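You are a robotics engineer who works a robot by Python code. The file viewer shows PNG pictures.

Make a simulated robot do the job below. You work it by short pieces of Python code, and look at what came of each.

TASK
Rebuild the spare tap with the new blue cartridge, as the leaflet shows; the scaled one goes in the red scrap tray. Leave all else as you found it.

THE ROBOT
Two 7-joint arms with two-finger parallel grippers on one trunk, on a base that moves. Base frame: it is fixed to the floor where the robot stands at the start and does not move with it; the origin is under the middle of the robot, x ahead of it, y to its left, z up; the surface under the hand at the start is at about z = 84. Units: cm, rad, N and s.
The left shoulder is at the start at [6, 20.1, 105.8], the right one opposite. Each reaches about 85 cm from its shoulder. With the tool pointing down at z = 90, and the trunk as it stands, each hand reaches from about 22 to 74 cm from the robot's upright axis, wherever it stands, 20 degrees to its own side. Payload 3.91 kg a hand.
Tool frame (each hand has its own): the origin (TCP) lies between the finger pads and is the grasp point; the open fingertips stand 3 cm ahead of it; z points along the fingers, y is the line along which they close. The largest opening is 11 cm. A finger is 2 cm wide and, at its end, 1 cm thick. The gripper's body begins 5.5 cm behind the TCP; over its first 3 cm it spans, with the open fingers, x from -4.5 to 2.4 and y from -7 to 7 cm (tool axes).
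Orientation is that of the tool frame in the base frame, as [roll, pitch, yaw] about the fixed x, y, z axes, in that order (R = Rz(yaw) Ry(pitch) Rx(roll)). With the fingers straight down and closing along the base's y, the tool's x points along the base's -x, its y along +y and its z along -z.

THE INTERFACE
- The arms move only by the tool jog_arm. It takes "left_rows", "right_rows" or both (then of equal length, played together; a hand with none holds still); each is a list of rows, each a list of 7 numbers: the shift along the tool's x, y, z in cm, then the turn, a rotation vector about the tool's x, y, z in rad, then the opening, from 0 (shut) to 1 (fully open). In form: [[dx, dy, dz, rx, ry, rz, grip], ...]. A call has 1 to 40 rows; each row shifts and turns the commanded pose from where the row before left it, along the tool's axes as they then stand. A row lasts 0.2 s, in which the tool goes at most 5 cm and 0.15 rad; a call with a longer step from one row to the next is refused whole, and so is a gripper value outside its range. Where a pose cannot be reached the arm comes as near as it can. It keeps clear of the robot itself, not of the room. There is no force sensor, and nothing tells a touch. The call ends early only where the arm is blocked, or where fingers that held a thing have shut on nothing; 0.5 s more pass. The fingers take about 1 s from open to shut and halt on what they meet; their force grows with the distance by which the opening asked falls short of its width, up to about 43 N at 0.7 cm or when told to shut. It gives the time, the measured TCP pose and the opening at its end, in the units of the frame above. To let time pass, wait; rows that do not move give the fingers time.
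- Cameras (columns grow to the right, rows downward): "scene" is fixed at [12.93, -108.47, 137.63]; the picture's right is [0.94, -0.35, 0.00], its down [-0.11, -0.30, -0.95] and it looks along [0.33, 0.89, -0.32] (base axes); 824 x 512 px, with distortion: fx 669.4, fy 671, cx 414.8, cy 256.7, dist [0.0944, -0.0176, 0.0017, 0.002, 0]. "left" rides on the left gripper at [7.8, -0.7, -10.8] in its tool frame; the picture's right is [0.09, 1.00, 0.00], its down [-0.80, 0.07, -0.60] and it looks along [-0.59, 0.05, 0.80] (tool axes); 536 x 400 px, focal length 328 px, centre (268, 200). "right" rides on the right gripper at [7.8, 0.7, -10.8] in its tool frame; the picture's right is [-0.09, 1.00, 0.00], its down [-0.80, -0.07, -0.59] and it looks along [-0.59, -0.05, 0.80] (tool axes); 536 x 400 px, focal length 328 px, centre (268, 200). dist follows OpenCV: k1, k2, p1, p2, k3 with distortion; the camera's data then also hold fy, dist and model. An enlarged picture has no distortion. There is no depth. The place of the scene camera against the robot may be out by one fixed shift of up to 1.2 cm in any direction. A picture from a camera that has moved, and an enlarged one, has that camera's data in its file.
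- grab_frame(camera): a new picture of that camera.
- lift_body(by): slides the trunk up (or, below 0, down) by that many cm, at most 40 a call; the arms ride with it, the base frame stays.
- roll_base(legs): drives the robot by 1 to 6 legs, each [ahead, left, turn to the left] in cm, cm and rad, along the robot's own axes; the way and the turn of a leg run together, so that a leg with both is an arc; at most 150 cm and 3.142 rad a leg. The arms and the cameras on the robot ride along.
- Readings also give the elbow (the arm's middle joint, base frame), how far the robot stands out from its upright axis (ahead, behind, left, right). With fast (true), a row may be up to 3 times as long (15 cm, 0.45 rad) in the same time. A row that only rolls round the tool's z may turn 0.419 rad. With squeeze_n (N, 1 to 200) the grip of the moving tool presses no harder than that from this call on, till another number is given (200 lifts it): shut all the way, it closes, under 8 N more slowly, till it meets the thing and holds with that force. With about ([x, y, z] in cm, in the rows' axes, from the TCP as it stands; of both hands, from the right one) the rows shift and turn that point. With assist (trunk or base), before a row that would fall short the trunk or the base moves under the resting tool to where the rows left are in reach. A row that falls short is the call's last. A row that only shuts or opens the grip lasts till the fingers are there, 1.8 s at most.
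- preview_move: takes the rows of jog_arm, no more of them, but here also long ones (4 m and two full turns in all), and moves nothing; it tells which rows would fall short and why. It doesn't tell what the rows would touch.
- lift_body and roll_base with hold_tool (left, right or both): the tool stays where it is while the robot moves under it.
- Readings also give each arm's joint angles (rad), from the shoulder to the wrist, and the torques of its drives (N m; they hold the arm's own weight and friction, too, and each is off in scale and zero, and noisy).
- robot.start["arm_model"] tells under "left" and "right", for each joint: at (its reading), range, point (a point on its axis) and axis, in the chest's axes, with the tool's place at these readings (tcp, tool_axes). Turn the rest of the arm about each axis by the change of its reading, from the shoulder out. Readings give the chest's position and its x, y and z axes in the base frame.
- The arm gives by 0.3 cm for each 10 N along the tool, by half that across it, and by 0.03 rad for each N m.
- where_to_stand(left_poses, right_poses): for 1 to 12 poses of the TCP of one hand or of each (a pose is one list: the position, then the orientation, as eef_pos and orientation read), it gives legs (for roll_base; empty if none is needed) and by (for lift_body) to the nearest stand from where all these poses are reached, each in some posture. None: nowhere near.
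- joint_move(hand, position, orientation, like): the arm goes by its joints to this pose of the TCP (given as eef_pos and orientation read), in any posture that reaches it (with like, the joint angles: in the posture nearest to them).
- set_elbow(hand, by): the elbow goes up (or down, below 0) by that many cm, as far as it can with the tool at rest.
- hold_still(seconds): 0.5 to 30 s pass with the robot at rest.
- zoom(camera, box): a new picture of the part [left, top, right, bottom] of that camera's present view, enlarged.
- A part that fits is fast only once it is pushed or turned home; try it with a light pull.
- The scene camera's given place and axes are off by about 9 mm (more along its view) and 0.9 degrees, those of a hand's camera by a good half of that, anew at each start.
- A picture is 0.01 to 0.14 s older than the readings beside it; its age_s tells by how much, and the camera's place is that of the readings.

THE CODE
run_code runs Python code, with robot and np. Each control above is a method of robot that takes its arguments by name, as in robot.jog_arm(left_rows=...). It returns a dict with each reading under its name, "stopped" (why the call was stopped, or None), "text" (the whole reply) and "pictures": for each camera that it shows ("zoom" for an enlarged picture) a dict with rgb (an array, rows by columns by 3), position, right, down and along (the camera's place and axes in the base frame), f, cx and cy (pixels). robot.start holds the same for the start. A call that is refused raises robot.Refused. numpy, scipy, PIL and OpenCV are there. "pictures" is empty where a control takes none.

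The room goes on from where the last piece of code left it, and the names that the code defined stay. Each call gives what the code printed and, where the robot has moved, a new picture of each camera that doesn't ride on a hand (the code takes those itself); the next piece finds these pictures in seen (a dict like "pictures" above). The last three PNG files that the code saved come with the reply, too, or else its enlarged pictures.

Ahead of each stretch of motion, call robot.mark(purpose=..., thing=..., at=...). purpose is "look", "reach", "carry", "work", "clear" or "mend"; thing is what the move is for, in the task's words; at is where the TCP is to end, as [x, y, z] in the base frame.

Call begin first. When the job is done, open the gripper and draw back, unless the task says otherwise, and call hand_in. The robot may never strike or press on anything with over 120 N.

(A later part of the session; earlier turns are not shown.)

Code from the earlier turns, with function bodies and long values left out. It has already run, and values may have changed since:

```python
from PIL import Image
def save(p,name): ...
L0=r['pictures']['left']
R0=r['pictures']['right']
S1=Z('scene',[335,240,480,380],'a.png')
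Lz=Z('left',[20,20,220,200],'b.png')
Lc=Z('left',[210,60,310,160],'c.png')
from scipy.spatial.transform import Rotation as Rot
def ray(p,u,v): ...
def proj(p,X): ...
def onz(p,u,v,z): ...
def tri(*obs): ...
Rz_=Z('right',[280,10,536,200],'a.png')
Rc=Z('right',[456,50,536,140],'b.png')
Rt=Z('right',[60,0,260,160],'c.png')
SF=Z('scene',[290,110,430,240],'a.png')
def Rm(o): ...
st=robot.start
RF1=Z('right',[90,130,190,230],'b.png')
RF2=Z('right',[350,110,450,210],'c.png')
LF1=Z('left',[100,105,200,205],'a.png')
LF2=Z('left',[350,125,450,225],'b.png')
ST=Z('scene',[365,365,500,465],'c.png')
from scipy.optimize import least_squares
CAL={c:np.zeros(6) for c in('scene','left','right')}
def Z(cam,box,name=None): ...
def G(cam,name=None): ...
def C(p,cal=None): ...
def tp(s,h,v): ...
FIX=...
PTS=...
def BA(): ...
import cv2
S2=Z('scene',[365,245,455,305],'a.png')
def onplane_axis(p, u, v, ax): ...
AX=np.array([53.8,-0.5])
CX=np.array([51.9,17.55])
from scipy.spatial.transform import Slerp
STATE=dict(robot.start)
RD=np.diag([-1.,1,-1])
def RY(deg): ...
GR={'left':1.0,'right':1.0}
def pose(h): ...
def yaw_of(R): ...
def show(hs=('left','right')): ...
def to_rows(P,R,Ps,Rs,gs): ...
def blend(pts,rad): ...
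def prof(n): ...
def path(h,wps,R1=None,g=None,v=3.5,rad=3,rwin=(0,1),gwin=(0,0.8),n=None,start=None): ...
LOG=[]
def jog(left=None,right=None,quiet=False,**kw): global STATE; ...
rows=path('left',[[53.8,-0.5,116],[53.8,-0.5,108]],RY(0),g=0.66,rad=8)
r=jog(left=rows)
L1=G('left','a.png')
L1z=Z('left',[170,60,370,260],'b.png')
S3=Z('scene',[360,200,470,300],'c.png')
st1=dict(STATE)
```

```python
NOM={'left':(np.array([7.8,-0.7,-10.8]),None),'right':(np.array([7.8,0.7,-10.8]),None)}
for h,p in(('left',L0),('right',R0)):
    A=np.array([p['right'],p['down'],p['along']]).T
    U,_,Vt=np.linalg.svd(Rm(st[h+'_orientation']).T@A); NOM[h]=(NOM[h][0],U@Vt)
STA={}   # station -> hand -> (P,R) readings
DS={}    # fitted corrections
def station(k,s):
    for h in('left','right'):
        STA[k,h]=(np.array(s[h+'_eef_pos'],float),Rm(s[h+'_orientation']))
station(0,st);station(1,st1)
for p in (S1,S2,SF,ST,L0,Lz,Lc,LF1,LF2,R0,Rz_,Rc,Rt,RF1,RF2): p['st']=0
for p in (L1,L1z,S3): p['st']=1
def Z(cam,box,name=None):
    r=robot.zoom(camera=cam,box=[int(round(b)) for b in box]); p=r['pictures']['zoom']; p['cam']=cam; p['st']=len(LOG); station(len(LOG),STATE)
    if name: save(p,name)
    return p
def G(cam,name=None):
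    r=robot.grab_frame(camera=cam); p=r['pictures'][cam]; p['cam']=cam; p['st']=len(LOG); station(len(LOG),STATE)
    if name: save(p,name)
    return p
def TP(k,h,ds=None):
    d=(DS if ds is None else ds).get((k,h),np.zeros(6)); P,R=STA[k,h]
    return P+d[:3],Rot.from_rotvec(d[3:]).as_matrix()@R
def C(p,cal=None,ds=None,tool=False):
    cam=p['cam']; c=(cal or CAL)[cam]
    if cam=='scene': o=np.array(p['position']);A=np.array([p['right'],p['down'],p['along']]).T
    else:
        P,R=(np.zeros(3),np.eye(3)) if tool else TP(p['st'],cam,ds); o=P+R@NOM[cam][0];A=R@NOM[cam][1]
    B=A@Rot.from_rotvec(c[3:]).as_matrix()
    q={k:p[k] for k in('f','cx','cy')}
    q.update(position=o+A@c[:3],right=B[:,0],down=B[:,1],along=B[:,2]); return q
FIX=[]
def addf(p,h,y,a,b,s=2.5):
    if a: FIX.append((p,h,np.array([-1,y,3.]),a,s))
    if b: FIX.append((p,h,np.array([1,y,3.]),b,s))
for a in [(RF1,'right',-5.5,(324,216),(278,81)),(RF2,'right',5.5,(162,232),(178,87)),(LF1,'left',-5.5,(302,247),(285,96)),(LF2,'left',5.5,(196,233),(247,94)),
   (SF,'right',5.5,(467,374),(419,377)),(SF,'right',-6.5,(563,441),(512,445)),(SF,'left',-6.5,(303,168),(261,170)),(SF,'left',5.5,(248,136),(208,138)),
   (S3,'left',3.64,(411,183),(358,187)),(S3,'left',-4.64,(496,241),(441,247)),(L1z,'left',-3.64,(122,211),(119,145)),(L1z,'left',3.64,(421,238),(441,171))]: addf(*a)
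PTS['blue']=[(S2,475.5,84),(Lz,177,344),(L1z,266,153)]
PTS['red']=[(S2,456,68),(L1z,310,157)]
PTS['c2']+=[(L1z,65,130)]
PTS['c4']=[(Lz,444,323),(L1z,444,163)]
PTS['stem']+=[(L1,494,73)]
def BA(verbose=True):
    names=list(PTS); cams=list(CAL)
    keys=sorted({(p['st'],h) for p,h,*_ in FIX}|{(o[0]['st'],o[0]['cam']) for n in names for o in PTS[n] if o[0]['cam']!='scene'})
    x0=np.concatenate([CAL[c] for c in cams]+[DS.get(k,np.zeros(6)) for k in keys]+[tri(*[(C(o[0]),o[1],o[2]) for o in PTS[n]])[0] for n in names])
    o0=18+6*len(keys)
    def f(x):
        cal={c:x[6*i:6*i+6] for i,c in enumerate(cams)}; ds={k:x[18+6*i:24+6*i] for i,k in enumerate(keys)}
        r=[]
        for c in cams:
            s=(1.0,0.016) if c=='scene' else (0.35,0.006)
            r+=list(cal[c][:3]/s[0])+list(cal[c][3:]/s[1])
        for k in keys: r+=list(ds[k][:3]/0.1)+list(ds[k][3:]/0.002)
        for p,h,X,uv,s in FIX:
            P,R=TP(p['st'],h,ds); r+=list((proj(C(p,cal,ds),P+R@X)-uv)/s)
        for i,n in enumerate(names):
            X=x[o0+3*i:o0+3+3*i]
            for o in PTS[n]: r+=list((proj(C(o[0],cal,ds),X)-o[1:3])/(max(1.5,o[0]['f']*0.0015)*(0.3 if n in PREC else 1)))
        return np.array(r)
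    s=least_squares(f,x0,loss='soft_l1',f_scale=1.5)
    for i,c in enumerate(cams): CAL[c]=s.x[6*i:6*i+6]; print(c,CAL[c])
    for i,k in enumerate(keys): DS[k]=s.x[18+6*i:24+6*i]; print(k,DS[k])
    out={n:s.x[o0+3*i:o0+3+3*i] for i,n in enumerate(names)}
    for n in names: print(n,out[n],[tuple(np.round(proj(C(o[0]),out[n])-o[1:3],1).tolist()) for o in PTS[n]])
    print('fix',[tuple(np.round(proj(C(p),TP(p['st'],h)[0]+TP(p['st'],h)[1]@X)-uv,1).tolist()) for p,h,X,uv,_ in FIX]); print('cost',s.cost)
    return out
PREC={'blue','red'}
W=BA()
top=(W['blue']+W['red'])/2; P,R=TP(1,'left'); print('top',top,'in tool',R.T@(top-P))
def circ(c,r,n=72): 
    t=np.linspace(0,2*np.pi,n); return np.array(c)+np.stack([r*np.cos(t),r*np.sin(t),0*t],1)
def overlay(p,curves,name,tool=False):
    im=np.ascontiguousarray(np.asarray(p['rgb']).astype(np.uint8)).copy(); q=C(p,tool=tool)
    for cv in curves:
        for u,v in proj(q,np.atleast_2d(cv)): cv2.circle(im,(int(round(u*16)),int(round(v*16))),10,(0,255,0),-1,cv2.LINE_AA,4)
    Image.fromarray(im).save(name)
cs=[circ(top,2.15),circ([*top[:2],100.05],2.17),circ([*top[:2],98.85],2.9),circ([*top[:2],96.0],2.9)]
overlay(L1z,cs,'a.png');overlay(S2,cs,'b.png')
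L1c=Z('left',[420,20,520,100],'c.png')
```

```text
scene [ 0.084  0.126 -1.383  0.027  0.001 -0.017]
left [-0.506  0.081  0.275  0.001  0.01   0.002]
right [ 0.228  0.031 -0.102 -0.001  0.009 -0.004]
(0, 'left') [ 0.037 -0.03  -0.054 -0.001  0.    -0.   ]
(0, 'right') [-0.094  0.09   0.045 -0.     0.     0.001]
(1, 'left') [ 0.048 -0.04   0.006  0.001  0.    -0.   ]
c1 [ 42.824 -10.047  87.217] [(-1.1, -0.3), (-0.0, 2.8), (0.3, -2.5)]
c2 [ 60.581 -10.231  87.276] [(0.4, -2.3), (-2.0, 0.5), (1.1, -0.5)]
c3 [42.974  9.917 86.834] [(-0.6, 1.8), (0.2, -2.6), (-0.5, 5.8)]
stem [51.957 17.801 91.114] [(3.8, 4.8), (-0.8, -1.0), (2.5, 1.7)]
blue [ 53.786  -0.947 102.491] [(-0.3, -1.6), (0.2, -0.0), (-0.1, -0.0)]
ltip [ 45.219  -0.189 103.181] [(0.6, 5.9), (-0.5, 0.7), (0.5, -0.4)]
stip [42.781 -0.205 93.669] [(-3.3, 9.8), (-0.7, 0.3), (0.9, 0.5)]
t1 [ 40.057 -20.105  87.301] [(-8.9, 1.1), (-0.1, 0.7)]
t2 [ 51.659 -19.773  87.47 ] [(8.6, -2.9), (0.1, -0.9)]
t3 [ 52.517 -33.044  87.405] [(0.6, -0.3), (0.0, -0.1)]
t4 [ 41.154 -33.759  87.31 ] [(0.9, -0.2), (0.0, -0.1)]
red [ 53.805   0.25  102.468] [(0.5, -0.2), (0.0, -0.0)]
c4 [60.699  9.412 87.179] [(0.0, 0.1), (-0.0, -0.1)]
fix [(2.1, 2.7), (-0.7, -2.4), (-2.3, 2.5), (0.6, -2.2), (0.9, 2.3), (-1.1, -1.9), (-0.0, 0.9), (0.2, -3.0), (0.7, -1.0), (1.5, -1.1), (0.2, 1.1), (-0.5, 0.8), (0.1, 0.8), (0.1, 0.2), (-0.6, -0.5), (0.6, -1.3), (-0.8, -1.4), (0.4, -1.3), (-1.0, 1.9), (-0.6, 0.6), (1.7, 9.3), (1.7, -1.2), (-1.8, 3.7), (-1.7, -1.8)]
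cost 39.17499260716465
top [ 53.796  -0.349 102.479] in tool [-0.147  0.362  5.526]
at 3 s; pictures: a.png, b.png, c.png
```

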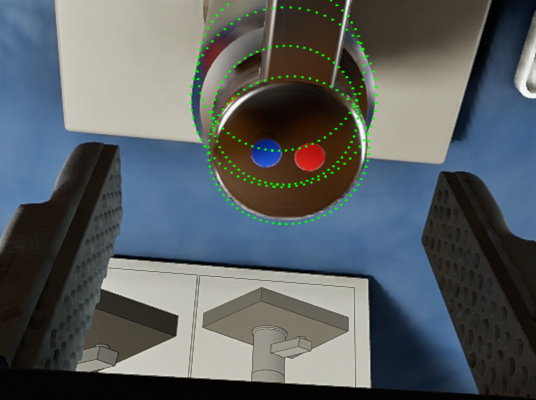

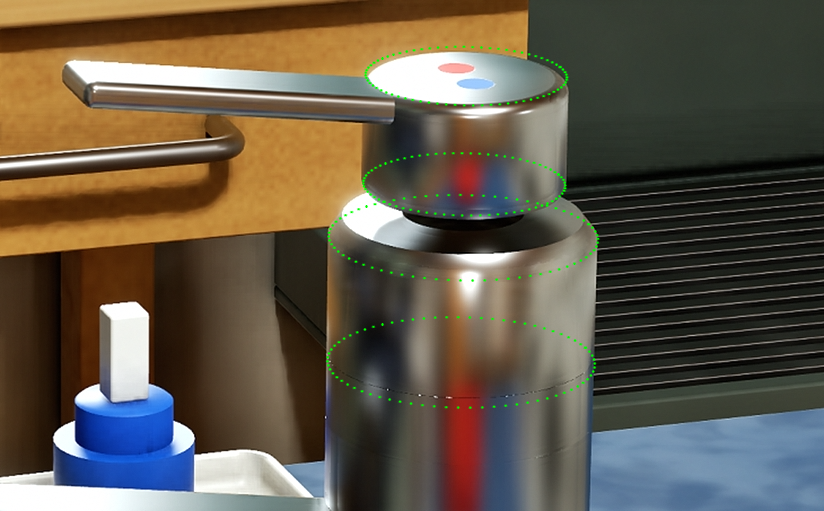

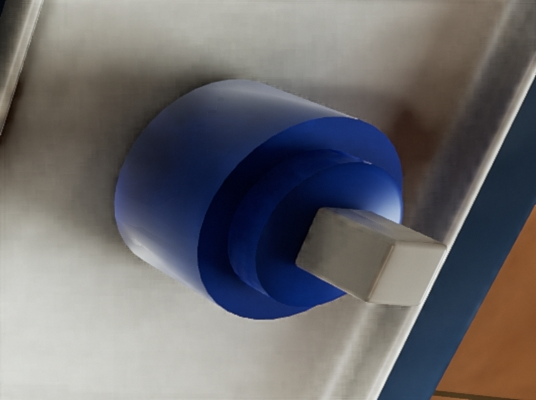

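```python
CMD={'left':TP(1,'left'),'right':(np.array([42.28,-13.9,116.88]),Rm(st['right_orientation']))}
def meas(h): return np.array(STATE[h+'_eef_pos'],float),Rm(STATE[h+'_orientation'])
def pose(h): return CMD[h][0].copy(),CMD[h][1].copy()
def adv(PR,rows):
    P,R=PR
    for r in rows: P=P+R@np.array(r[:3]); R=R@Rot.from_rotvec(r[3:6]).as_matrix()
    return P,R
def show(hs=('left','right')):
    for h in hs:
        P,R=meas(h)
        print(h,'cmd',CMD[h][0],'%.1f'%yaw_of(CMD[h][1]),'meas-cmd',P-CMD[h][0],Rot.from_matrix(R@CMD[h][1].T).as_rotvec(),'zaxis',R[:,2],'w',STATE[h+'_grip_width'],'\n   q',STATE[h+'_joint angles'],'tq',STATE[h+'_joint torques'])
    print('   st',len(LOG),'t',STATE['time_s'],'stopped',STATE['stopped'],'chest',STATE['chest position'])
def jog(left=None,right=None,quiet=False,**kw):
    global STATE
    if left and right:
        n=max(len(left),len(right))
        left=left+[[0]*6+[left[-1][6]]]*(n-len(left)); right=right+[[0]*6+[right[-1][6]]]*(n-len(right))
    if left: kw['left_rows']=left
    if right: kw['right_rows']=right
    r=robot.jog_arm(**kw)
    for h,x in(('left',left),('right',right)):
        if x: GR[h]=x[-1][6]; CMD[h]=adv(CMD[h],x)
    STATE={**STATE,**{k:v for k,v in r.items() if k!='pictures'}}; LOG.append({**STATE,'cmd':dict(CMD)})
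    if not quiet: show([h for h,x in(('left',left),('right',right)) if x])
    if r['stopped']: print('!!!!',r['text'])
    return r
AX=np.array([53.8,-0.35])
rows=path('left',[[*AX,106],[*AX,103.1]],RY(0),g=0.56,v=2,rad=1.5)
jog(left=rows)
L2z=Z('left',[170,80,370,280],'a.png'); S4=Z('scene',[370,225,460,295],'b.png')
```

```text
left cmd [ 53.8   -0.35 103.1 ] -0.0 meas-cmd [0.09 0.09 0.06] [-0.001  0.    -0.005] zaxis [-0.    -0.001 -1.   ] w 6.17 
   q [-0.473, 0.845, 0.03, 1.138, -0.339, 1.339, 0.597] tq [-5.37, -15.35, 1.82, -5.45, 0.01, 0.04, -0.01]
   st 2 t 4.6 stopped None chest [0.25, -0.06, 105.78]
at 5 s; pictures: scene, a.png, b.png
```

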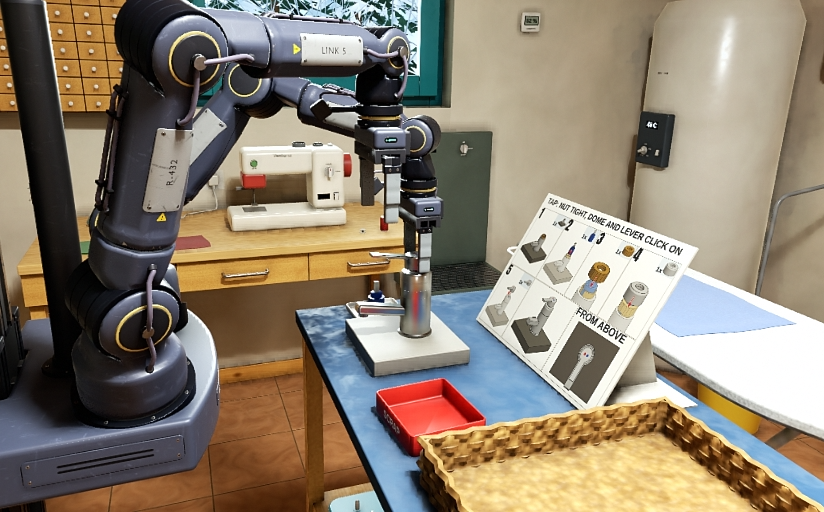

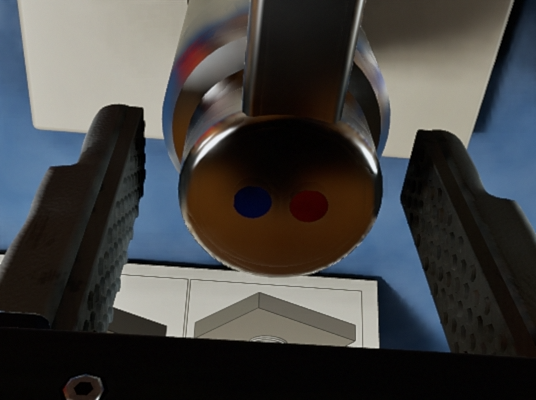

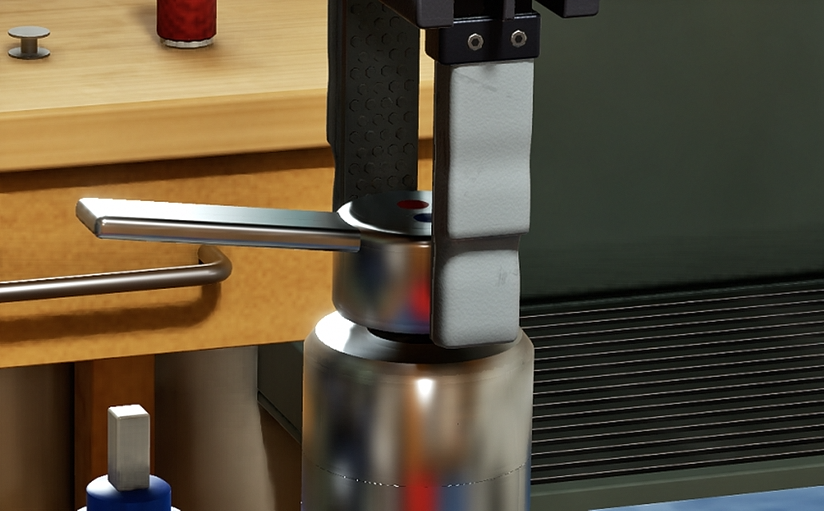

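```python
PTS['blue']+=[(L2z,252.5,202)];PTS['red']+=[(L2z,308.5,206.5)]
PTS['c2']+=[(L2z,33,127)]
addf(S4,'left',-4.08,(519,342),(441,348)); addf(L2z,'left',-3.08,None,(143,107)); addf(L2z,'left',3.08,(400,200),(417,130))
W=BA()
top=(W['blue']+W['red'])/2; P,R=TP(2,'left'); print('top',top,'in tool',R.T@(top-P))
```

```text
scene [ 0.089  0.122 -1.473  0.027  0.001 -0.017]
left [-0.532  0.075  0.286  0.001  0.012  0.002]
right [ 0.22   0.039 -0.1   -0.001  0.009 -0.004]
(0, 'left') [ 0.028 -0.022 -0.061 -0.001  0.    -0.   ]
(0, 'right') [-0.095  0.099  0.033 -0.     0.     0.001]
(1, 'left') [ 0.052 -0.013 -0.023  0.001  0.    -0.   ]
(2, 'left') [ 0.006 -0.038  0.046  0.    -0.     0.   ]
c1 [ 42.831 -10.014  87.147] [(-0.9, 0.1), (0.1, 3.0), (0.2, -2.6)]
c2 [ 60.568 -10.209  87.217] [(-0.1, -2.1), (-2.1, 0.2), (0.7, -0.9), (0.3, 0.6)]
c3 [42.965  9.962 86.789] [(-0.7, 1.7), (0.1, -2.6), (-0.5, 5.7)]
stem [51.954 17.849 91.071] [(3.7, 4.8), (-0.8, -1.0), (2.5, 1.7)]
blue [ 53.792  -0.914 102.442] [(-0.6, -0.9), (0.2, -0.0), (0.2, -0.1), (-0.2, 0.1)]
ltip [ 45.221  -0.159 103.143] [(0.6, 6.1), (-0.5, 0.7), (0.5, -0.4)]
stip [42.781 -0.17  93.62 ] [(-3.3, 10.0), (-0.7, 0.2), (0.9, 0.5)]
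t1 [ 40.05  -20.09   87.255] [(-9.0, 1.1), (-0.1, 0.7)]
t2 [ 51.661 -19.755  87.419] [(8.4, -2.8), (0.1, -0.9)]
t3 [ 52.524 -33.035  87.35 ] [(0.3, -0.2), (0.0, -0.1)]
t4 [ 41.151 -33.753  87.261] [(0.8, -0.2), (0.0, -0.1)]
red [ 53.803   0.266 102.446] [(0.2, -0.4), (-0.3, 0.0), (0.2, -0.0)]
c4 [60.707  9.467 87.121] [(0.0, 0.1), (-0.0, -0.1)]
fix [(2.0, 2.7), (-0.7, -2.4), (-2.3, 2.5), (0.6, -2.2), (0.7, 2.6), (-1.2, -1.7), (0.2, 1.3), (0.7, -2.7), (0.7, -1.0), (1.6, -1.1), (0.1, 1.1), (-0.6, 0.8), (0.1, 0.8), (0.1, 0.2), (-0.5, -0.5), (0.6, -1.4), (-0.9, -1.4), (0.3, -1.2), (-1.2, 1.9), (-0.8, 0.6), (1.7, 9.5), (1.7, -1.1), (-1.6, 3.9), (-1.4, -1.6), (0.0, -1.1), (1.2, 0.6), (3.0, -1.1), (-2.8, 0.3), (-1.2, -2.5)]
cost 42.593054360044206
top [ 53.798  -0.324 102.444] in tool [ 0.098 -0.026  0.762]
at 5 s; pictures: none, as the robot has not moved
```

```python
def grip(g): return [[0,0,0,0,0,0,g]]
robot.mark(purpose='work',thing='lever',at=[*AX,107.5])
jog(left=grip(0))
L3z=Z('left',[170,80,370,280]); S5=Z('scene',[370,225,460,295]); LEVER_ON=pose('left'); LEVER_ST=len(LOG)
jog(left=[[0,0,-d,0,0,0,0] for d in(0.2,0.3,0.4,0.5,0.6,0.8,0.8,0.8)])
L4z=Z('left',[170,80,370,280],'a.png'); S6=Z('scene',[370,225,460,295],'b.png')
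```

```text
left cmd [ 53.8   -0.35 103.1 ] -0.0 meas-cmd [0.13 0.07 0.11] [-0.001  0.    -0.005] zaxis [-0.    -0.001 -1.   ] w 4.25 
   q [-0.473, 0.845, 0.03, 1.136, -0.339, 1.34, 0.597] tq [-6.02, -15.79, 1.95, -4.92, 0.14, 0.62, 0.06]
   st 3 t 5.9 stopped None chest [0.29, -0.07, 105.78]
left cmd [ 53.8   -0.35 107.5 ] -0.0 meas-cmd [0.05 0.1  0.01] [-0.001  0.001 -0.005] zaxis [-0.001 -0.001 -1.   ] w 4.25 
   q [-0.497, 0.819, 0.033, 1.049, -0.33, 1.459, 0.585] tq [-5.65, -15.96, 1.86, -5.65, -0.01, 0.0, 0.06]
   st 4 t 7.9 stopped None chest [0.26, -0.06, 105.78]
at 8 s; pictures: scene, a.png, b.png
```

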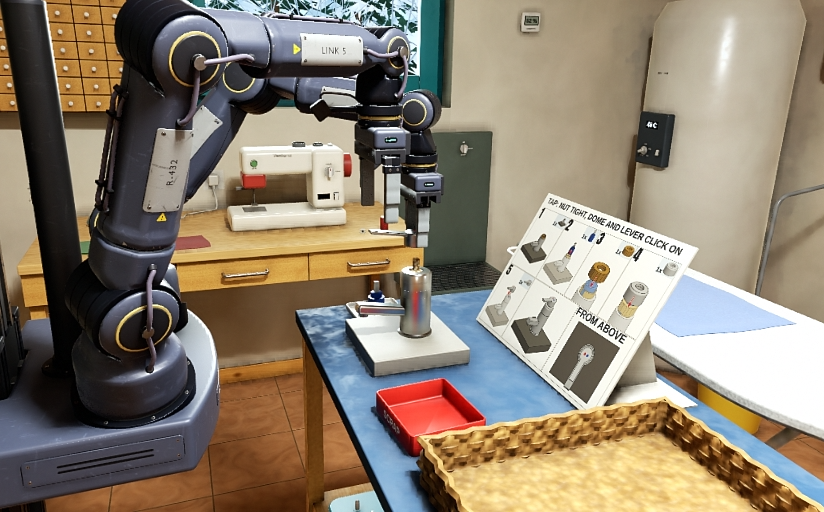

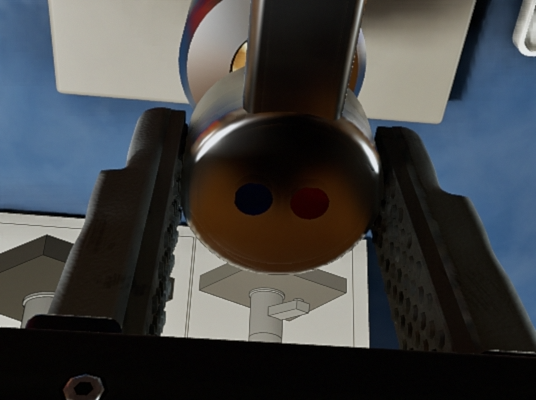

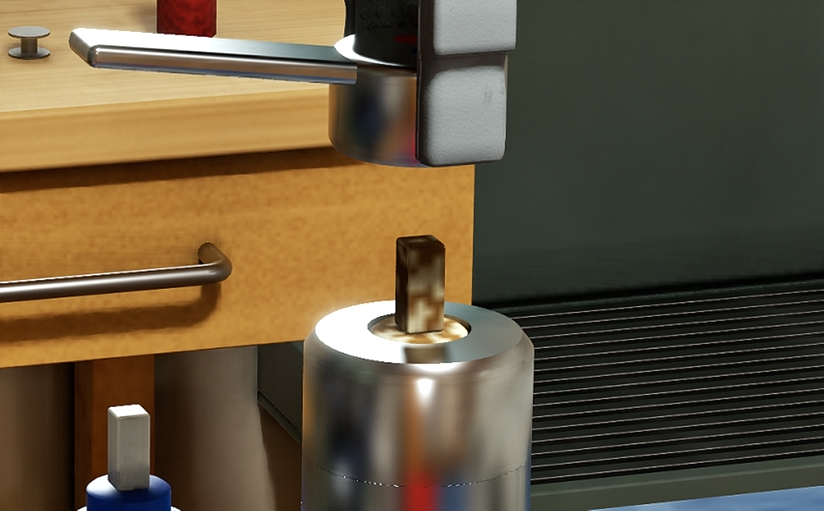

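```python
LPARK=[42,30,120]
lr=path('left',[[*AX,111],LPARK],RY(-15),rad=3.5,n=13)
rr=[[0]*6+[1.0]]*2+path('right',[[*AX,111],[*AX,105]],RY(0),g=0.72,rad=5,n=11)
print(robot.preview_move(left_rows=lr,right_rows=rr)['text'])
robot.mark(purpose='reach',thing='dome',at=[*AX,99.7])
jog(left=lr,right=rr)
R5=G('right'); R5z=Z('right',[170,30,370,230],'a.png'); S7=Z('scene',[370,225,460,305],'b.png'); L5=G('left','c.png')
```

```text
every row is in reach
left cmd [ 42.  30. 120.] -15.0 meas-cmd [0.22 0.37 0.13] [ 0.002 -0.008 -0.003] zaxis [ 0.008  0.002 -1.   ] w 4.25 
   q [-0.113, 0.14, -0.052, 1.34, -0.347, 1.667, -0.239] tq [-3.3, -7.59, 2.19, -5.68, -0.04, 0.05, 0.05]
right cmd [ 53.8   -0.35 105.  ] -0.0 meas-cmd [ 0.05 -0.11  0.22] [-0.001  0.001  0.001] zaxis [-0.001 -0.001 -1.   ] w 7.91 
   q [-0.466, 0.819, 0.042, 1.117, -0.344, 1.389, 0.592] tq [-5.3, -16.56, 1.99, -7.04, 0.04, -0.05, -0.03]
   st 5 t 11.6 stopped None chest [0.2, -0.01, 105.8]
at 12 s; pictures: scene, a.png, b.png, c.png
```

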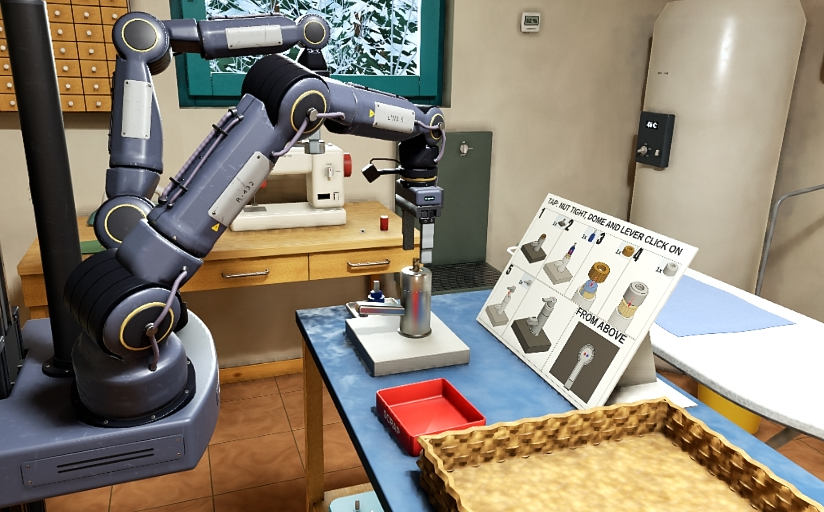

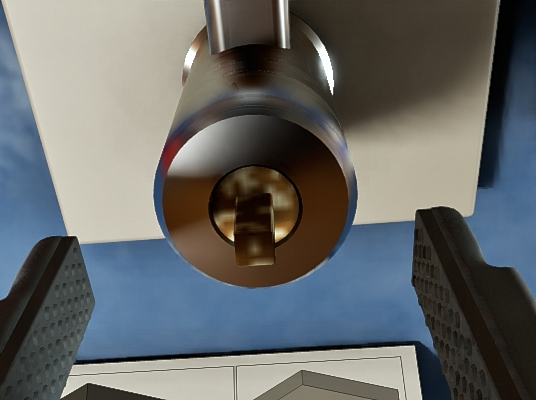

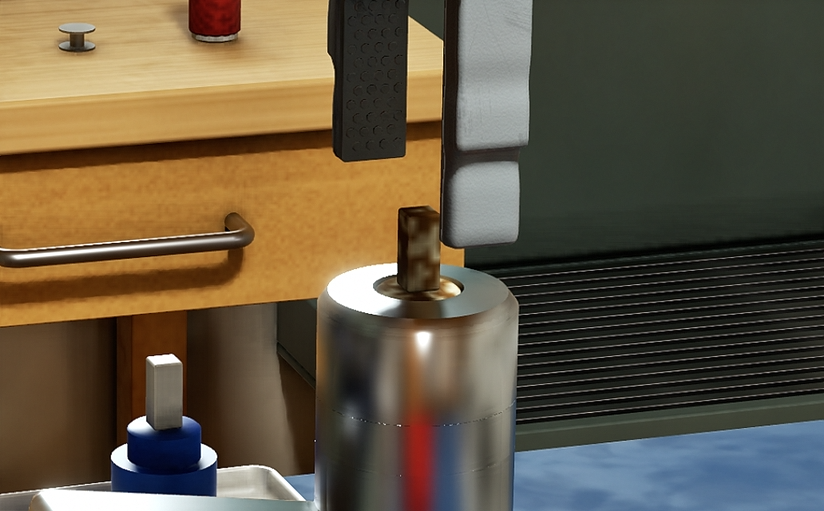

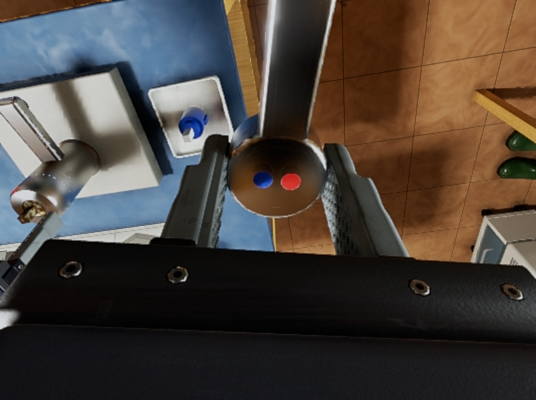

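```python
R5s=Z('right',[223,105,303,165],'a.png'); L5t=Z('left',[0,150,107,230],'b.png'); L5c=Z('left',[150,90,239,157],'c.png')
```

```text
at 12 s; pictures: a.png, b.png, c.png
```

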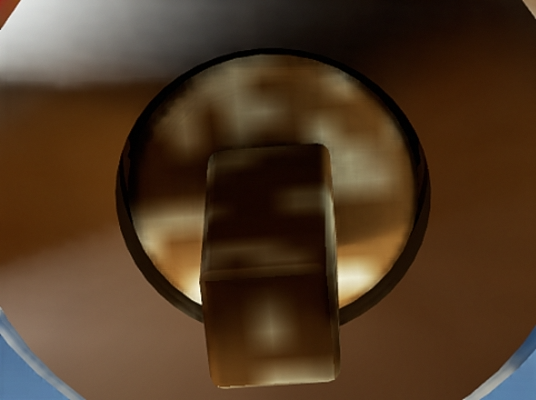

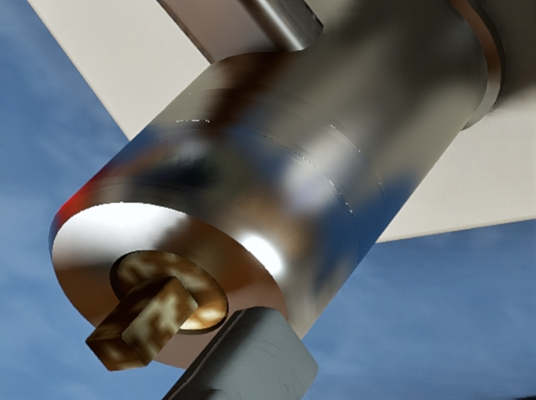

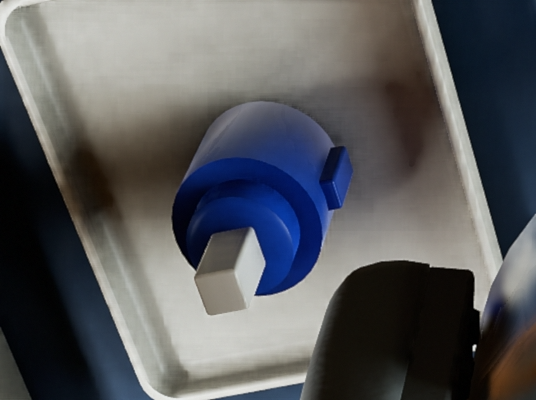

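```python
def quadc(q):
    a,b,c,d=[np.array([*x,1.]) for x in q]; x=np.cross(np.cross(a,c),np.cross(b,d)); return tuple(x[:2]/x[2])
qo=[(200,281),(336,273),(341,381),(212,389)]
qn={'L5c':[(194,275),(233,269),(249,307),(209,315)],'L1c':[(392,240),(446,244),(419,305),(367,301)],'Lc':[(235,266),(265,267),(262,293),(234,292)]}
PTS['ostem']=[(R5s,*quadc(qo)),(S7,419,209),(L5t,*quadc([(86,340),(122,337),(147,364),(110,371)]))]
PTS['stem']=[(S7,163.5,356.5)]+[(globals()[k],*quadc(q)) for k,q in qn.items()]
PTS['c4']+=[(R5z,473,214),(L5,160,185)]; PTS['c3']+=[(L5,117,69)]
PREC|={'ostem','stem'}
for k in('ltip','stip','t1','t2'): PTS.pop(k)
addf(S7,'right',3.96,(406,157),(341,162)); addf(S7,'right',-4.96,(518,241),(449,247)); addf(R5z,'right',-3.96,(95,303),(77,236)); addf(R5z,'right',3.96,(412,280),(416,209))
W=BA()
P,R=TP(5,'right'); print('in tool',R.T@(W['ostem']-P),'P',P)
def quadinfo(p,q,z):
    X=np.array([onz(C(p),u,v,z) for u,v in q]); e=np.roll(X,-1,0)-X
    print('c',X.mean(0),'len',np.linalg.norm(e,axis=1),'ang',np.degrees(np.arctan2(e[:,1],e[:,0])))
quadinfo(R5s,qo,W['ostem'][2])
for k,q in qn.items(): quadinfo(globals()[k],q,W['stem'][2])
a=W['ostem'][:2]
cs=[circ([*a,99.4],1.25),circ([*a,99.4],2.6),circ([*a,98.9],2.9),circ([*a,96.2],2.9),circ([*a,87.4],3.2)]
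overlay(R5z,cs,'a.png');overlay(S7,cs,'b.png');overlay(L5t,cs,'c.png')
```

```text
scene [-0.135  0.211 -1.31   0.027  0.003 -0.019]
left [-0.536  0.077  0.266  0.     0.012  0.002]
right [ 0.238  0.018 -0.092 -0.002  0.008 -0.004]
(0, 'left') [ 0.067 -0.015 -0.096 -0.001  0.     0.   ]
(0, 'right') [-0.11   0.062  0.024 -0.     0.     0.001]
(1, 'left') [ 0.069 -0.013  0.019  0.004  0.001 -0.   ]
(2, 'left') [ 0.033 -0.017  0.057  0.    -0.     0.   ]
(5, 'left') [-0.041 -0.047  0.028 -0.001  0.    -0.001]
(5, 'right') [-0.024  0.043 -0.046 -0.001  0.    -0.   ]
c1 [ 42.887 -10.049  87.104] [(-0.9, 1.8), (0.7, 3.5), (-0.2, -2.4)]
c2 [ 60.608 -10.19   87.194] [(-0.5, -0.7), (-0.8, 0.1), (-0.0, -0.6), (0.5, 0.5)]
c3 [43.041  9.994 86.58 ] [(-1.3, 5.4), (0.2, -2.4), (0.5, 5.7), (-4.2, 1.2)]
stem [51.914 17.87  91.37 ] [(2.1, 1.8), (0.1, -0.1), (0.3, 0.1), (-0.4, -0.2)]
blue [ 53.82   -0.894 102.454] [(-1.3, -0.7), (0.2, 0.1), (0.2, -0.1), (-0.3, 0.0)]
t3 [ 52.508 -33.072  87.435] [(0.3, -0.2), (0.0, -0.1)]
t4 [ 41.155 -33.786  87.329] [(0.8, -0.2), (0.0, -0.1)]
red [ 53.838   0.29  102.452] [(-0.4, -0.1), (-0.3, 0.0), (0.2, -0.0)]
c4 [60.72   9.539 87.19 ] [(0.8, 0.4), (-0.1, -0.2), (-0.1, 0.0), (-1.1, -0.1)]
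ostem [ 53.852  -0.256 101.702] [(0.0, -0.0), (0.4, 0.2), (-0.1, -0.0)]
fix [(1.8, 2.6), (-1.0, -2.6), (-2.0, 2.5), (0.9, -2.3), (1.2, 2.7), (-0.6, -1.3), (-0.3, 0.9), (-0.0, -2.9), (0.6, -0.9), (1.4, -1.2), (0.6, 1.2), (-0.1, 0.8), (0.3, 0.8), (0.4, 0.2), (-0.8, -0.4), (0.3, -1.4), (-1.4, -2.3), (-0.3, -2.3), (-1.5, 1.6), (-1.1, 0.2), (1.9, 9.5), (1.9, -0.9), (-1.8, 3.7), (-1.7, -1.6), (-0.5, -0.8), (0.7, 0.8), (3.1, -0.9), (-2.9, 0.1), (-1.4, -2.5), (-0.5, -2.4), (0.3, -1.9), (-0.2, 1.3), (0.9, 1.7), (1.5, 1.9), (-0.4, -1.8), (-0.8, 1.8), (-0.3, -1.3)]
cost 43.05100966829577
in tool [-0.03   0.165  3.472] P [ 53.826  -0.417 105.174]
c [ 53.848  -0.258 101.702] len [0.995 0.905 0.976 0.91 ] ang [ 88.891  -1.773 -90.791 179.43 ]
c [51.928 17.857 91.37 ] len [0.88  0.942 0.929 0.985] ang [  89.049    3.621  -88.166 -179.374]
c [51.908 17.866 91.37 ] len [0.91  0.966 0.897 0.963] ang [  91.411    3.69   -88.853 -175.495]
c [51.906 17.884 91.37 ] len [1.015 0.958 0.96  0.952] ang [  93.052   -1.712  -87.135 -178.386]
at 12 s; pictures: a.png, b.png, c.png
```

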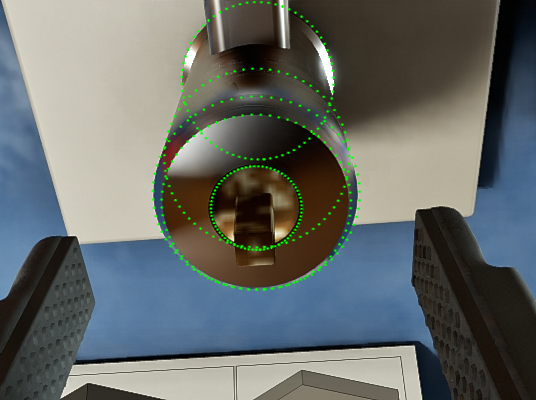

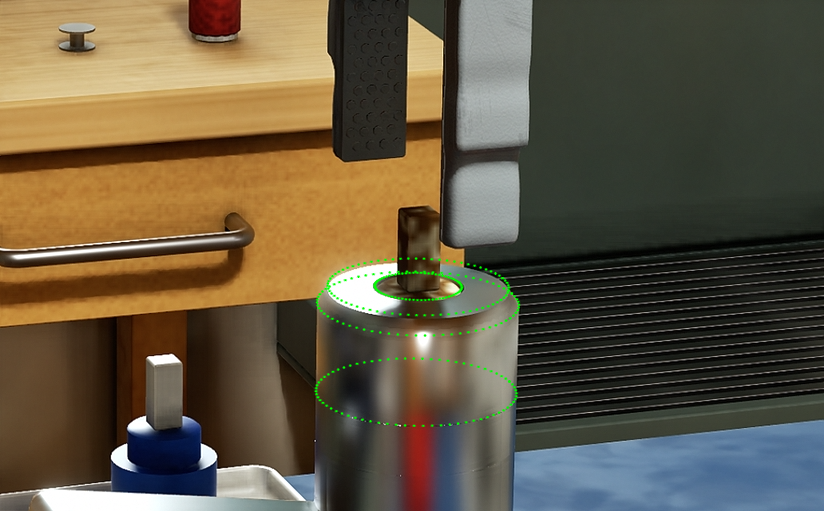

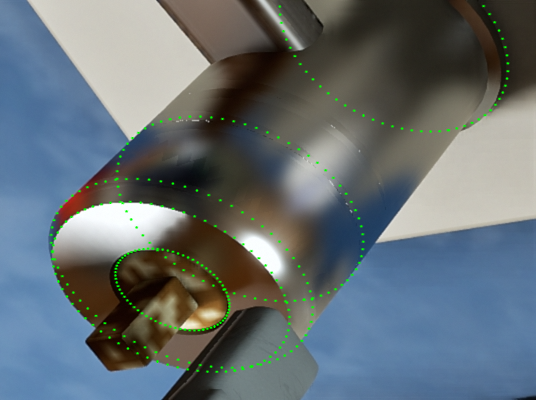

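```python
CMD['right']=(TP(5,'right')[0],CMD['right'][1])
AXR=np.array([53.85,-0.28])
jog(right=path('right',[[*AXR,103],[*AXR,99.5]],RY(0),g=0.68,v=2,rad=1.5)+grip(0))
R6z=Z('right',[150,60,390,300],'a.png'); S8=Z('scene',[370,235,460,315],'b.png'); DOME_ON=pose('right')
```

```text
right cmd [53.85 -0.28 99.5 ] -0.0 meas-cmd [-0.18  0.01 -0.21] [-0.004  0.002 -0.001] zaxis [-0.002 -0.004 -1.   ] w 5.53 
   q [-0.445, 0.871, 0.028, 1.21, -0.354, 1.246, 0.611] tq [-6.6, -16.89, 3.24, -7.05, 0.43, -0.57, -0.05]
   st 6 t 13.9 stopped None chest [0.19, -0.03, 105.8]
at 14 s; pictures: scene, a.png, b.png
```

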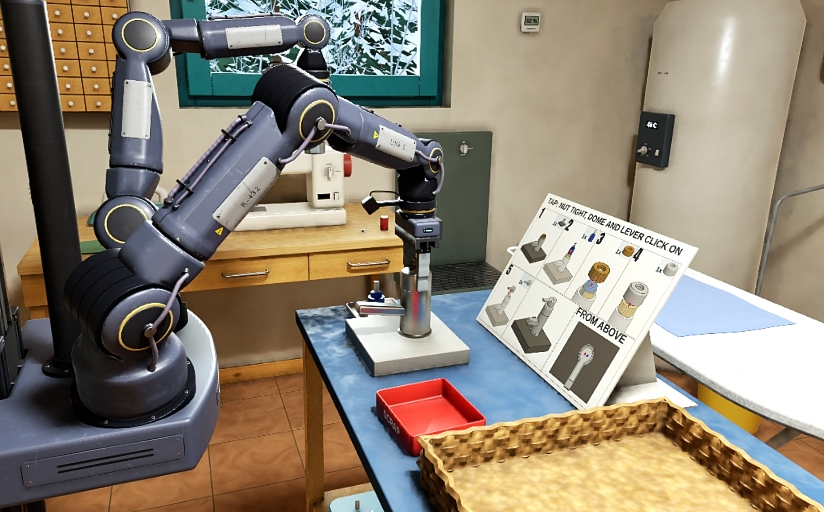

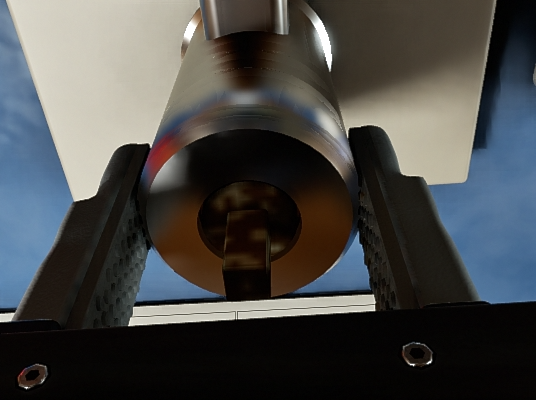

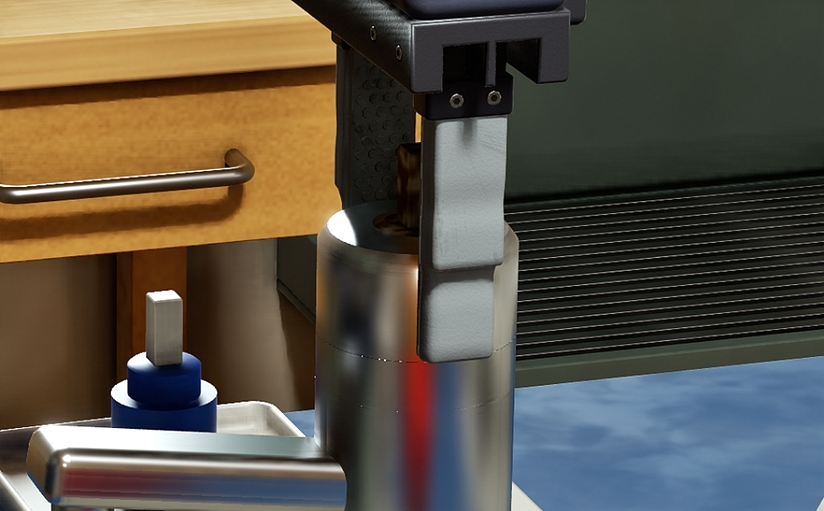

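```python
robot.mark(purpose='work',thing='dome',at=[*AXR,107.5])
jog(right=[[0,0,-d,0,0,0,0] for d in(0.2,0.3,0.4,0.6,0.9,1.3,1.6,1.6,1.1)])
R7z=Z('right',[150,60,390,300],'a.png'); S9=Z('scene',[370,225,460,305],'b.png'); L7t=Z('left',[0,150,107,230],'c.png')
```

```text
right cmd [ 53.85  -0.28 107.5 ] -0.0 meas-cmd [-0.04 -0.08 -0.08] [-0.004  0.004  0.001] zaxis [-0.004 -0.004 -1.   ] w 5.53 
   q [-0.485, 0.815, 0.037, 1.054, -0.333, 1.461, 0.583] tq [-5.87, -17.5, 1.89, -6.95, 0.02, -0.14, 0.0]
   st 7 t 16.2 stopped None chest [0.21, 0.0, 105.79]
at 16 s; pictures: scene, a.png, b.png, c.png
```

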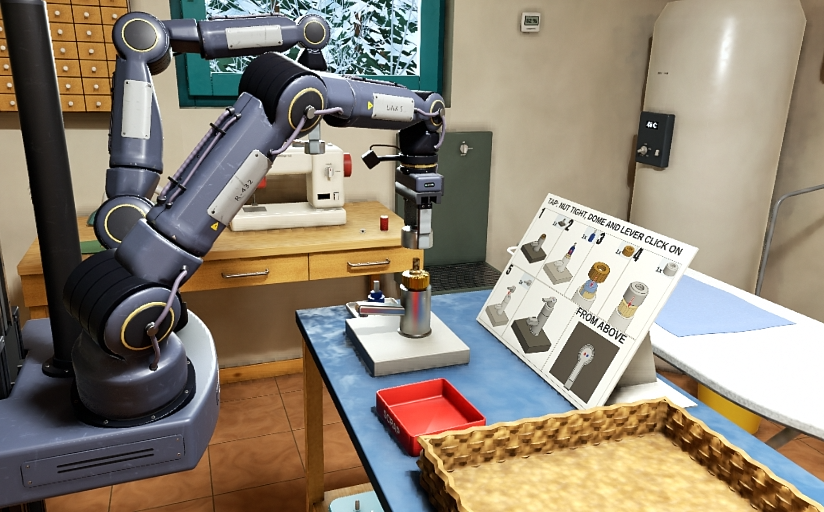

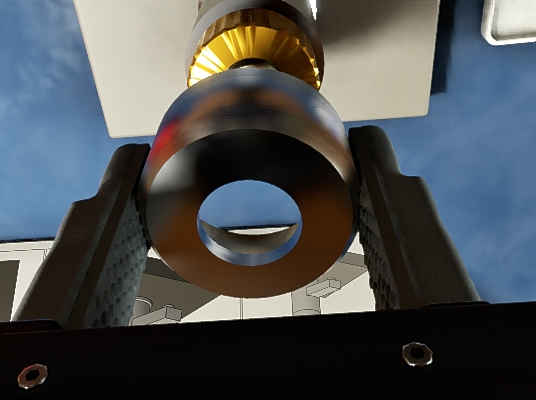

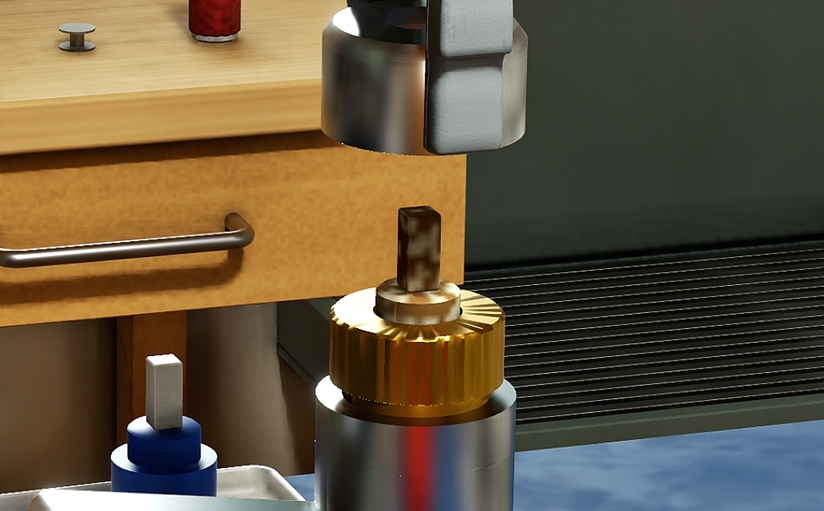

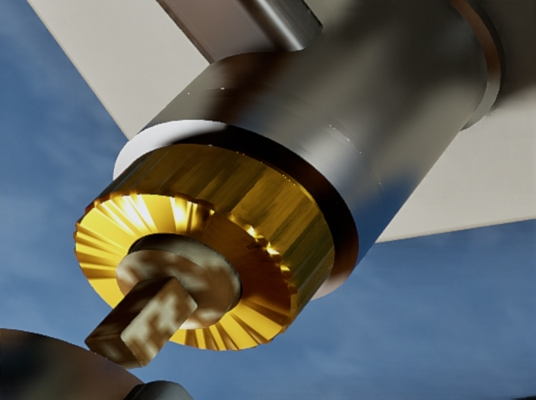

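```python
a=W['ostem'][:2]
for n,uv in dict(nutTL=(330,315),nutTR=(506,315),nutBL=(329,376),nutBR=(504,376),bodyL=(315,392),bodyR=(517,392),neckL=(376,291),neckR=(461,291),domeBL=(322,127),domeBR=(526,127)).items():
    print(n,onplane_axis(S9,*uv,a))
print('block bottom',onplane_axis(S1,289,503,W['c1'][:2]),onplane_axis(S1,636,454,W['c2'][:2]),'tray',onplane_axis(ST,305,474,W['t4'][:2]))
print('leaflet',onz(C(R0),161,224,84.3),onz(C(R5z),414,345,84.3),onz(C(L1),321,198,84.3))
Sg=Z('scene',[400,170,720,470],'a.png')
print('basket',onz(C(R0),52,41,90),onz(C(R0),110,175,84),onz(C(R0),135,255,84))
Rg=G('right','b.png')
overlay(Sg,[circ([58,-18,84],2.9),circ([58.5,-27,84],2.9)],'a.png')
S9n=Z('scene',[395,260,440,300],'c.png')
```

```text
nutTL (-2.5, 98.47)
nutTR (2.56, 98.58)
nutBL (-2.5, 96.61)
nutBR (2.55, 96.72)
bodyL (-2.9, 96.11)
bodyR (2.94, 96.24)
neckL (-1.19, 99.22)
neckR (1.25, 99.28)
domeBL (-2.8, 104.09)
domeBR (2.99, 104.21)
block bottom (-0.04, 84.11) (0.02, 83.99) tray (-0.06, 83.93)
leaflet [ 70.264 -34.235  84.3  ] [70.672  7.803 84.3  ] [70.402  7.879 84.3  ]
basket [ 39.793 -35.917  90.   ] [ 59.924 -39.572  84.   ] [ 77.645 -41.381  84.   ]
at 16 s; pictures: b.png, a.png, c.png
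```

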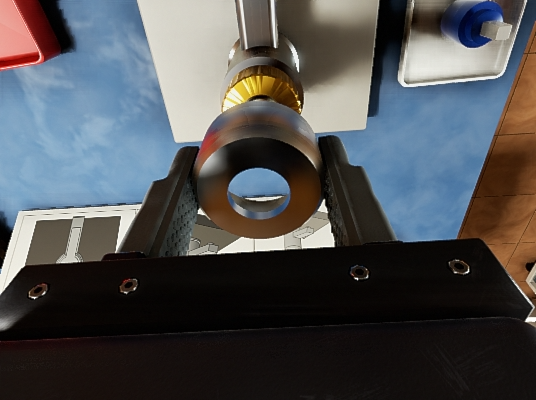

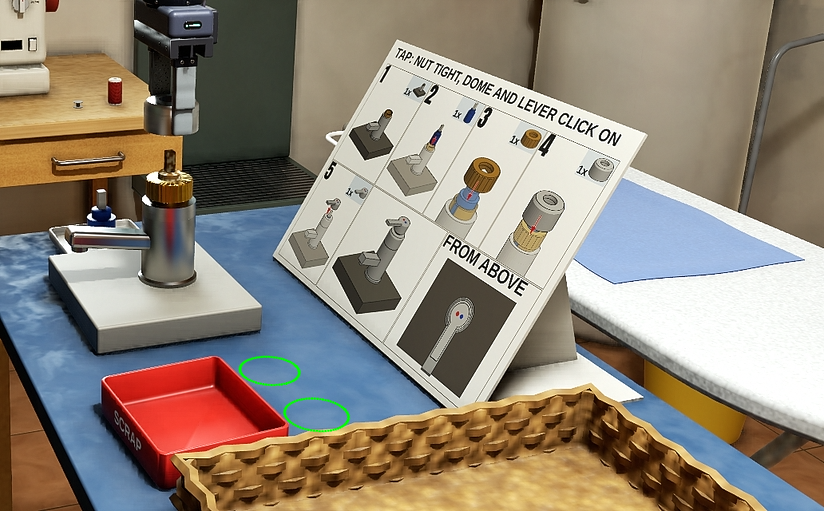

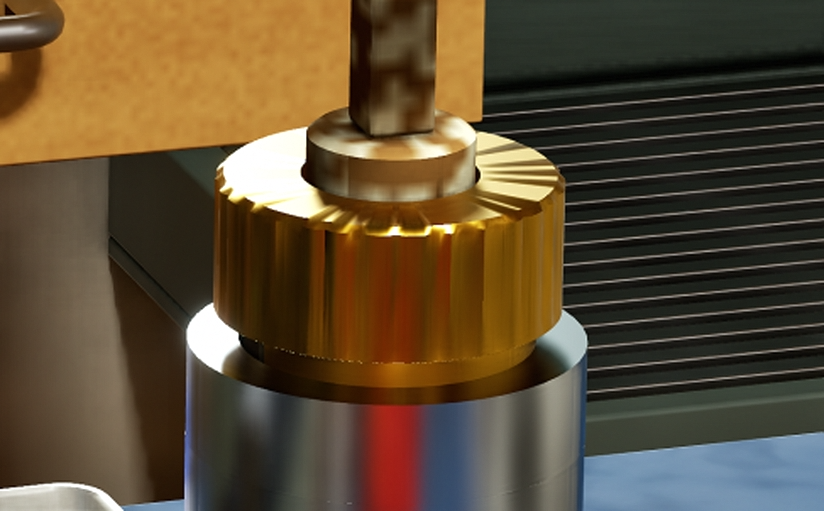

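```python
DP=np.array([58,-27.])
rows=path('right',[[*DP,107.5],[*DP,88.2]],RY(0),rad=12,v=4)+[[0,0,0.5,0,0,0,0],[0,0,0.3,0,0,0,0]]
print(len(rows),robot.preview_move(right_rows=rows)['text'])
robot.mark(purpose='carry',thing='dome',at=[*DP,87.3])
jog(right=rows)
R8z=Z('right',[150,60,390,300],'a.png'); S10=Z('scene',[470,360,570,440],'b.png')
```

```text
16 every row is in reach
right cmd [ 58.  -27.   87.4] -0.0 meas-cmd [ 0.07 -0.1  -0.08] [-0.004 -0.004 -0.001] zaxis [ 0.004 -0.004 -1.   ] w 5.53 
   q [0.086, 0.881, -0.04, 1.276, -0.389, 0.976, 0.106] tq [-5.81, -17.74, 2.19, -6.35, 0.05, 0.02, -0.08]
   st 8 t 19.8 stopped None chest [0.31, 0.02, 105.73]
at 20 s; pictures: scene, a.png, b.png
```

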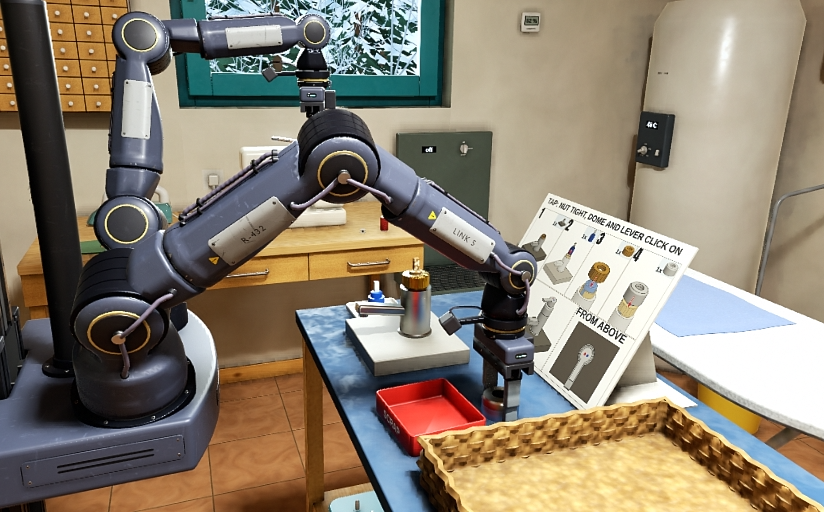

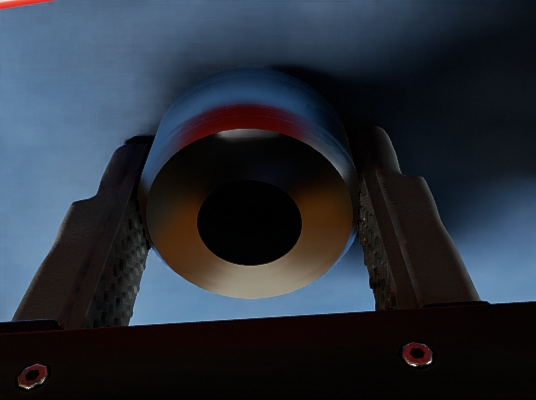

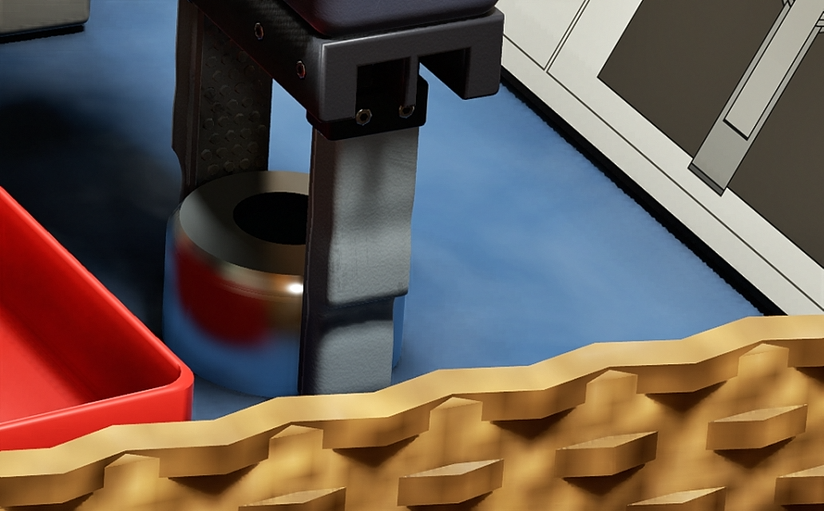

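```python
jog(right=[[0,0,0.15,0,0,0,0]]+grip(0.68)); DOME_PUT=pose('right')
R9z=Z('right',[150,60,390,300],'a.png')
rows=path('right',[[*DP,108],[*AXR,108],[*AXR,104.5]],RY(-130),g=0.64,rad=[13,4],v=4,rwin=(0.1,1),gwin=(0.3,0.8))
print(len(rows),robot.preview_move(right_rows=rows)['text'])
robot.mark(purpose='reach',thing='nut',at=[*AXR,99.8])
r=jog(right=rows); print([l for l in r['text'].split('\n') if 'allow' in l])
R10z=Z('right',[170,50,370,250],'b.png'); S11=Z('scene',[370,225,460,305],'c.png')
```

```text
right cmd [ 58.   -27.    87.25] -0.0 meas-cmd [ 0.06 -0.03 -0.04] [-0.004 -0.002 -0.001] zaxis [ 0.002 -0.004 -1.   ] w 7.52 
   q [0.086, 0.883, -0.04, 1.274, -0.389, 0.976, 0.106] tq [-5.89, -18.51, 1.97, -5.67, 0.01, -0.18, 0.0]
   st 9 t 20.7 stopped None chest [0.31, 0.02, 105.73]
21 every row is in reach
right cmd [ 53.85  -0.28 104.5 ] -130.0 meas-cmd [-0.15  0.06  0.05] [-0.002 -0.003  0.   ] zaxis [ 0.003 -0.002 -1.   ] w 7.24 
   q [-0.714, 0.86, -0.436, 1.129, 0.002, 1.335, 2.662] tq [-5.04, -15.67, 0.24, -7.21, 0.01, -0.23, -0.09]
   st 10 t 25.4 stopped None chest [0.23, 0.12, 105.8]
["right joints allow a turn about the tool's z of: [0.698, -6.109]"]
at 25 s; pictures: scene, a.png, b.png, c.png
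```

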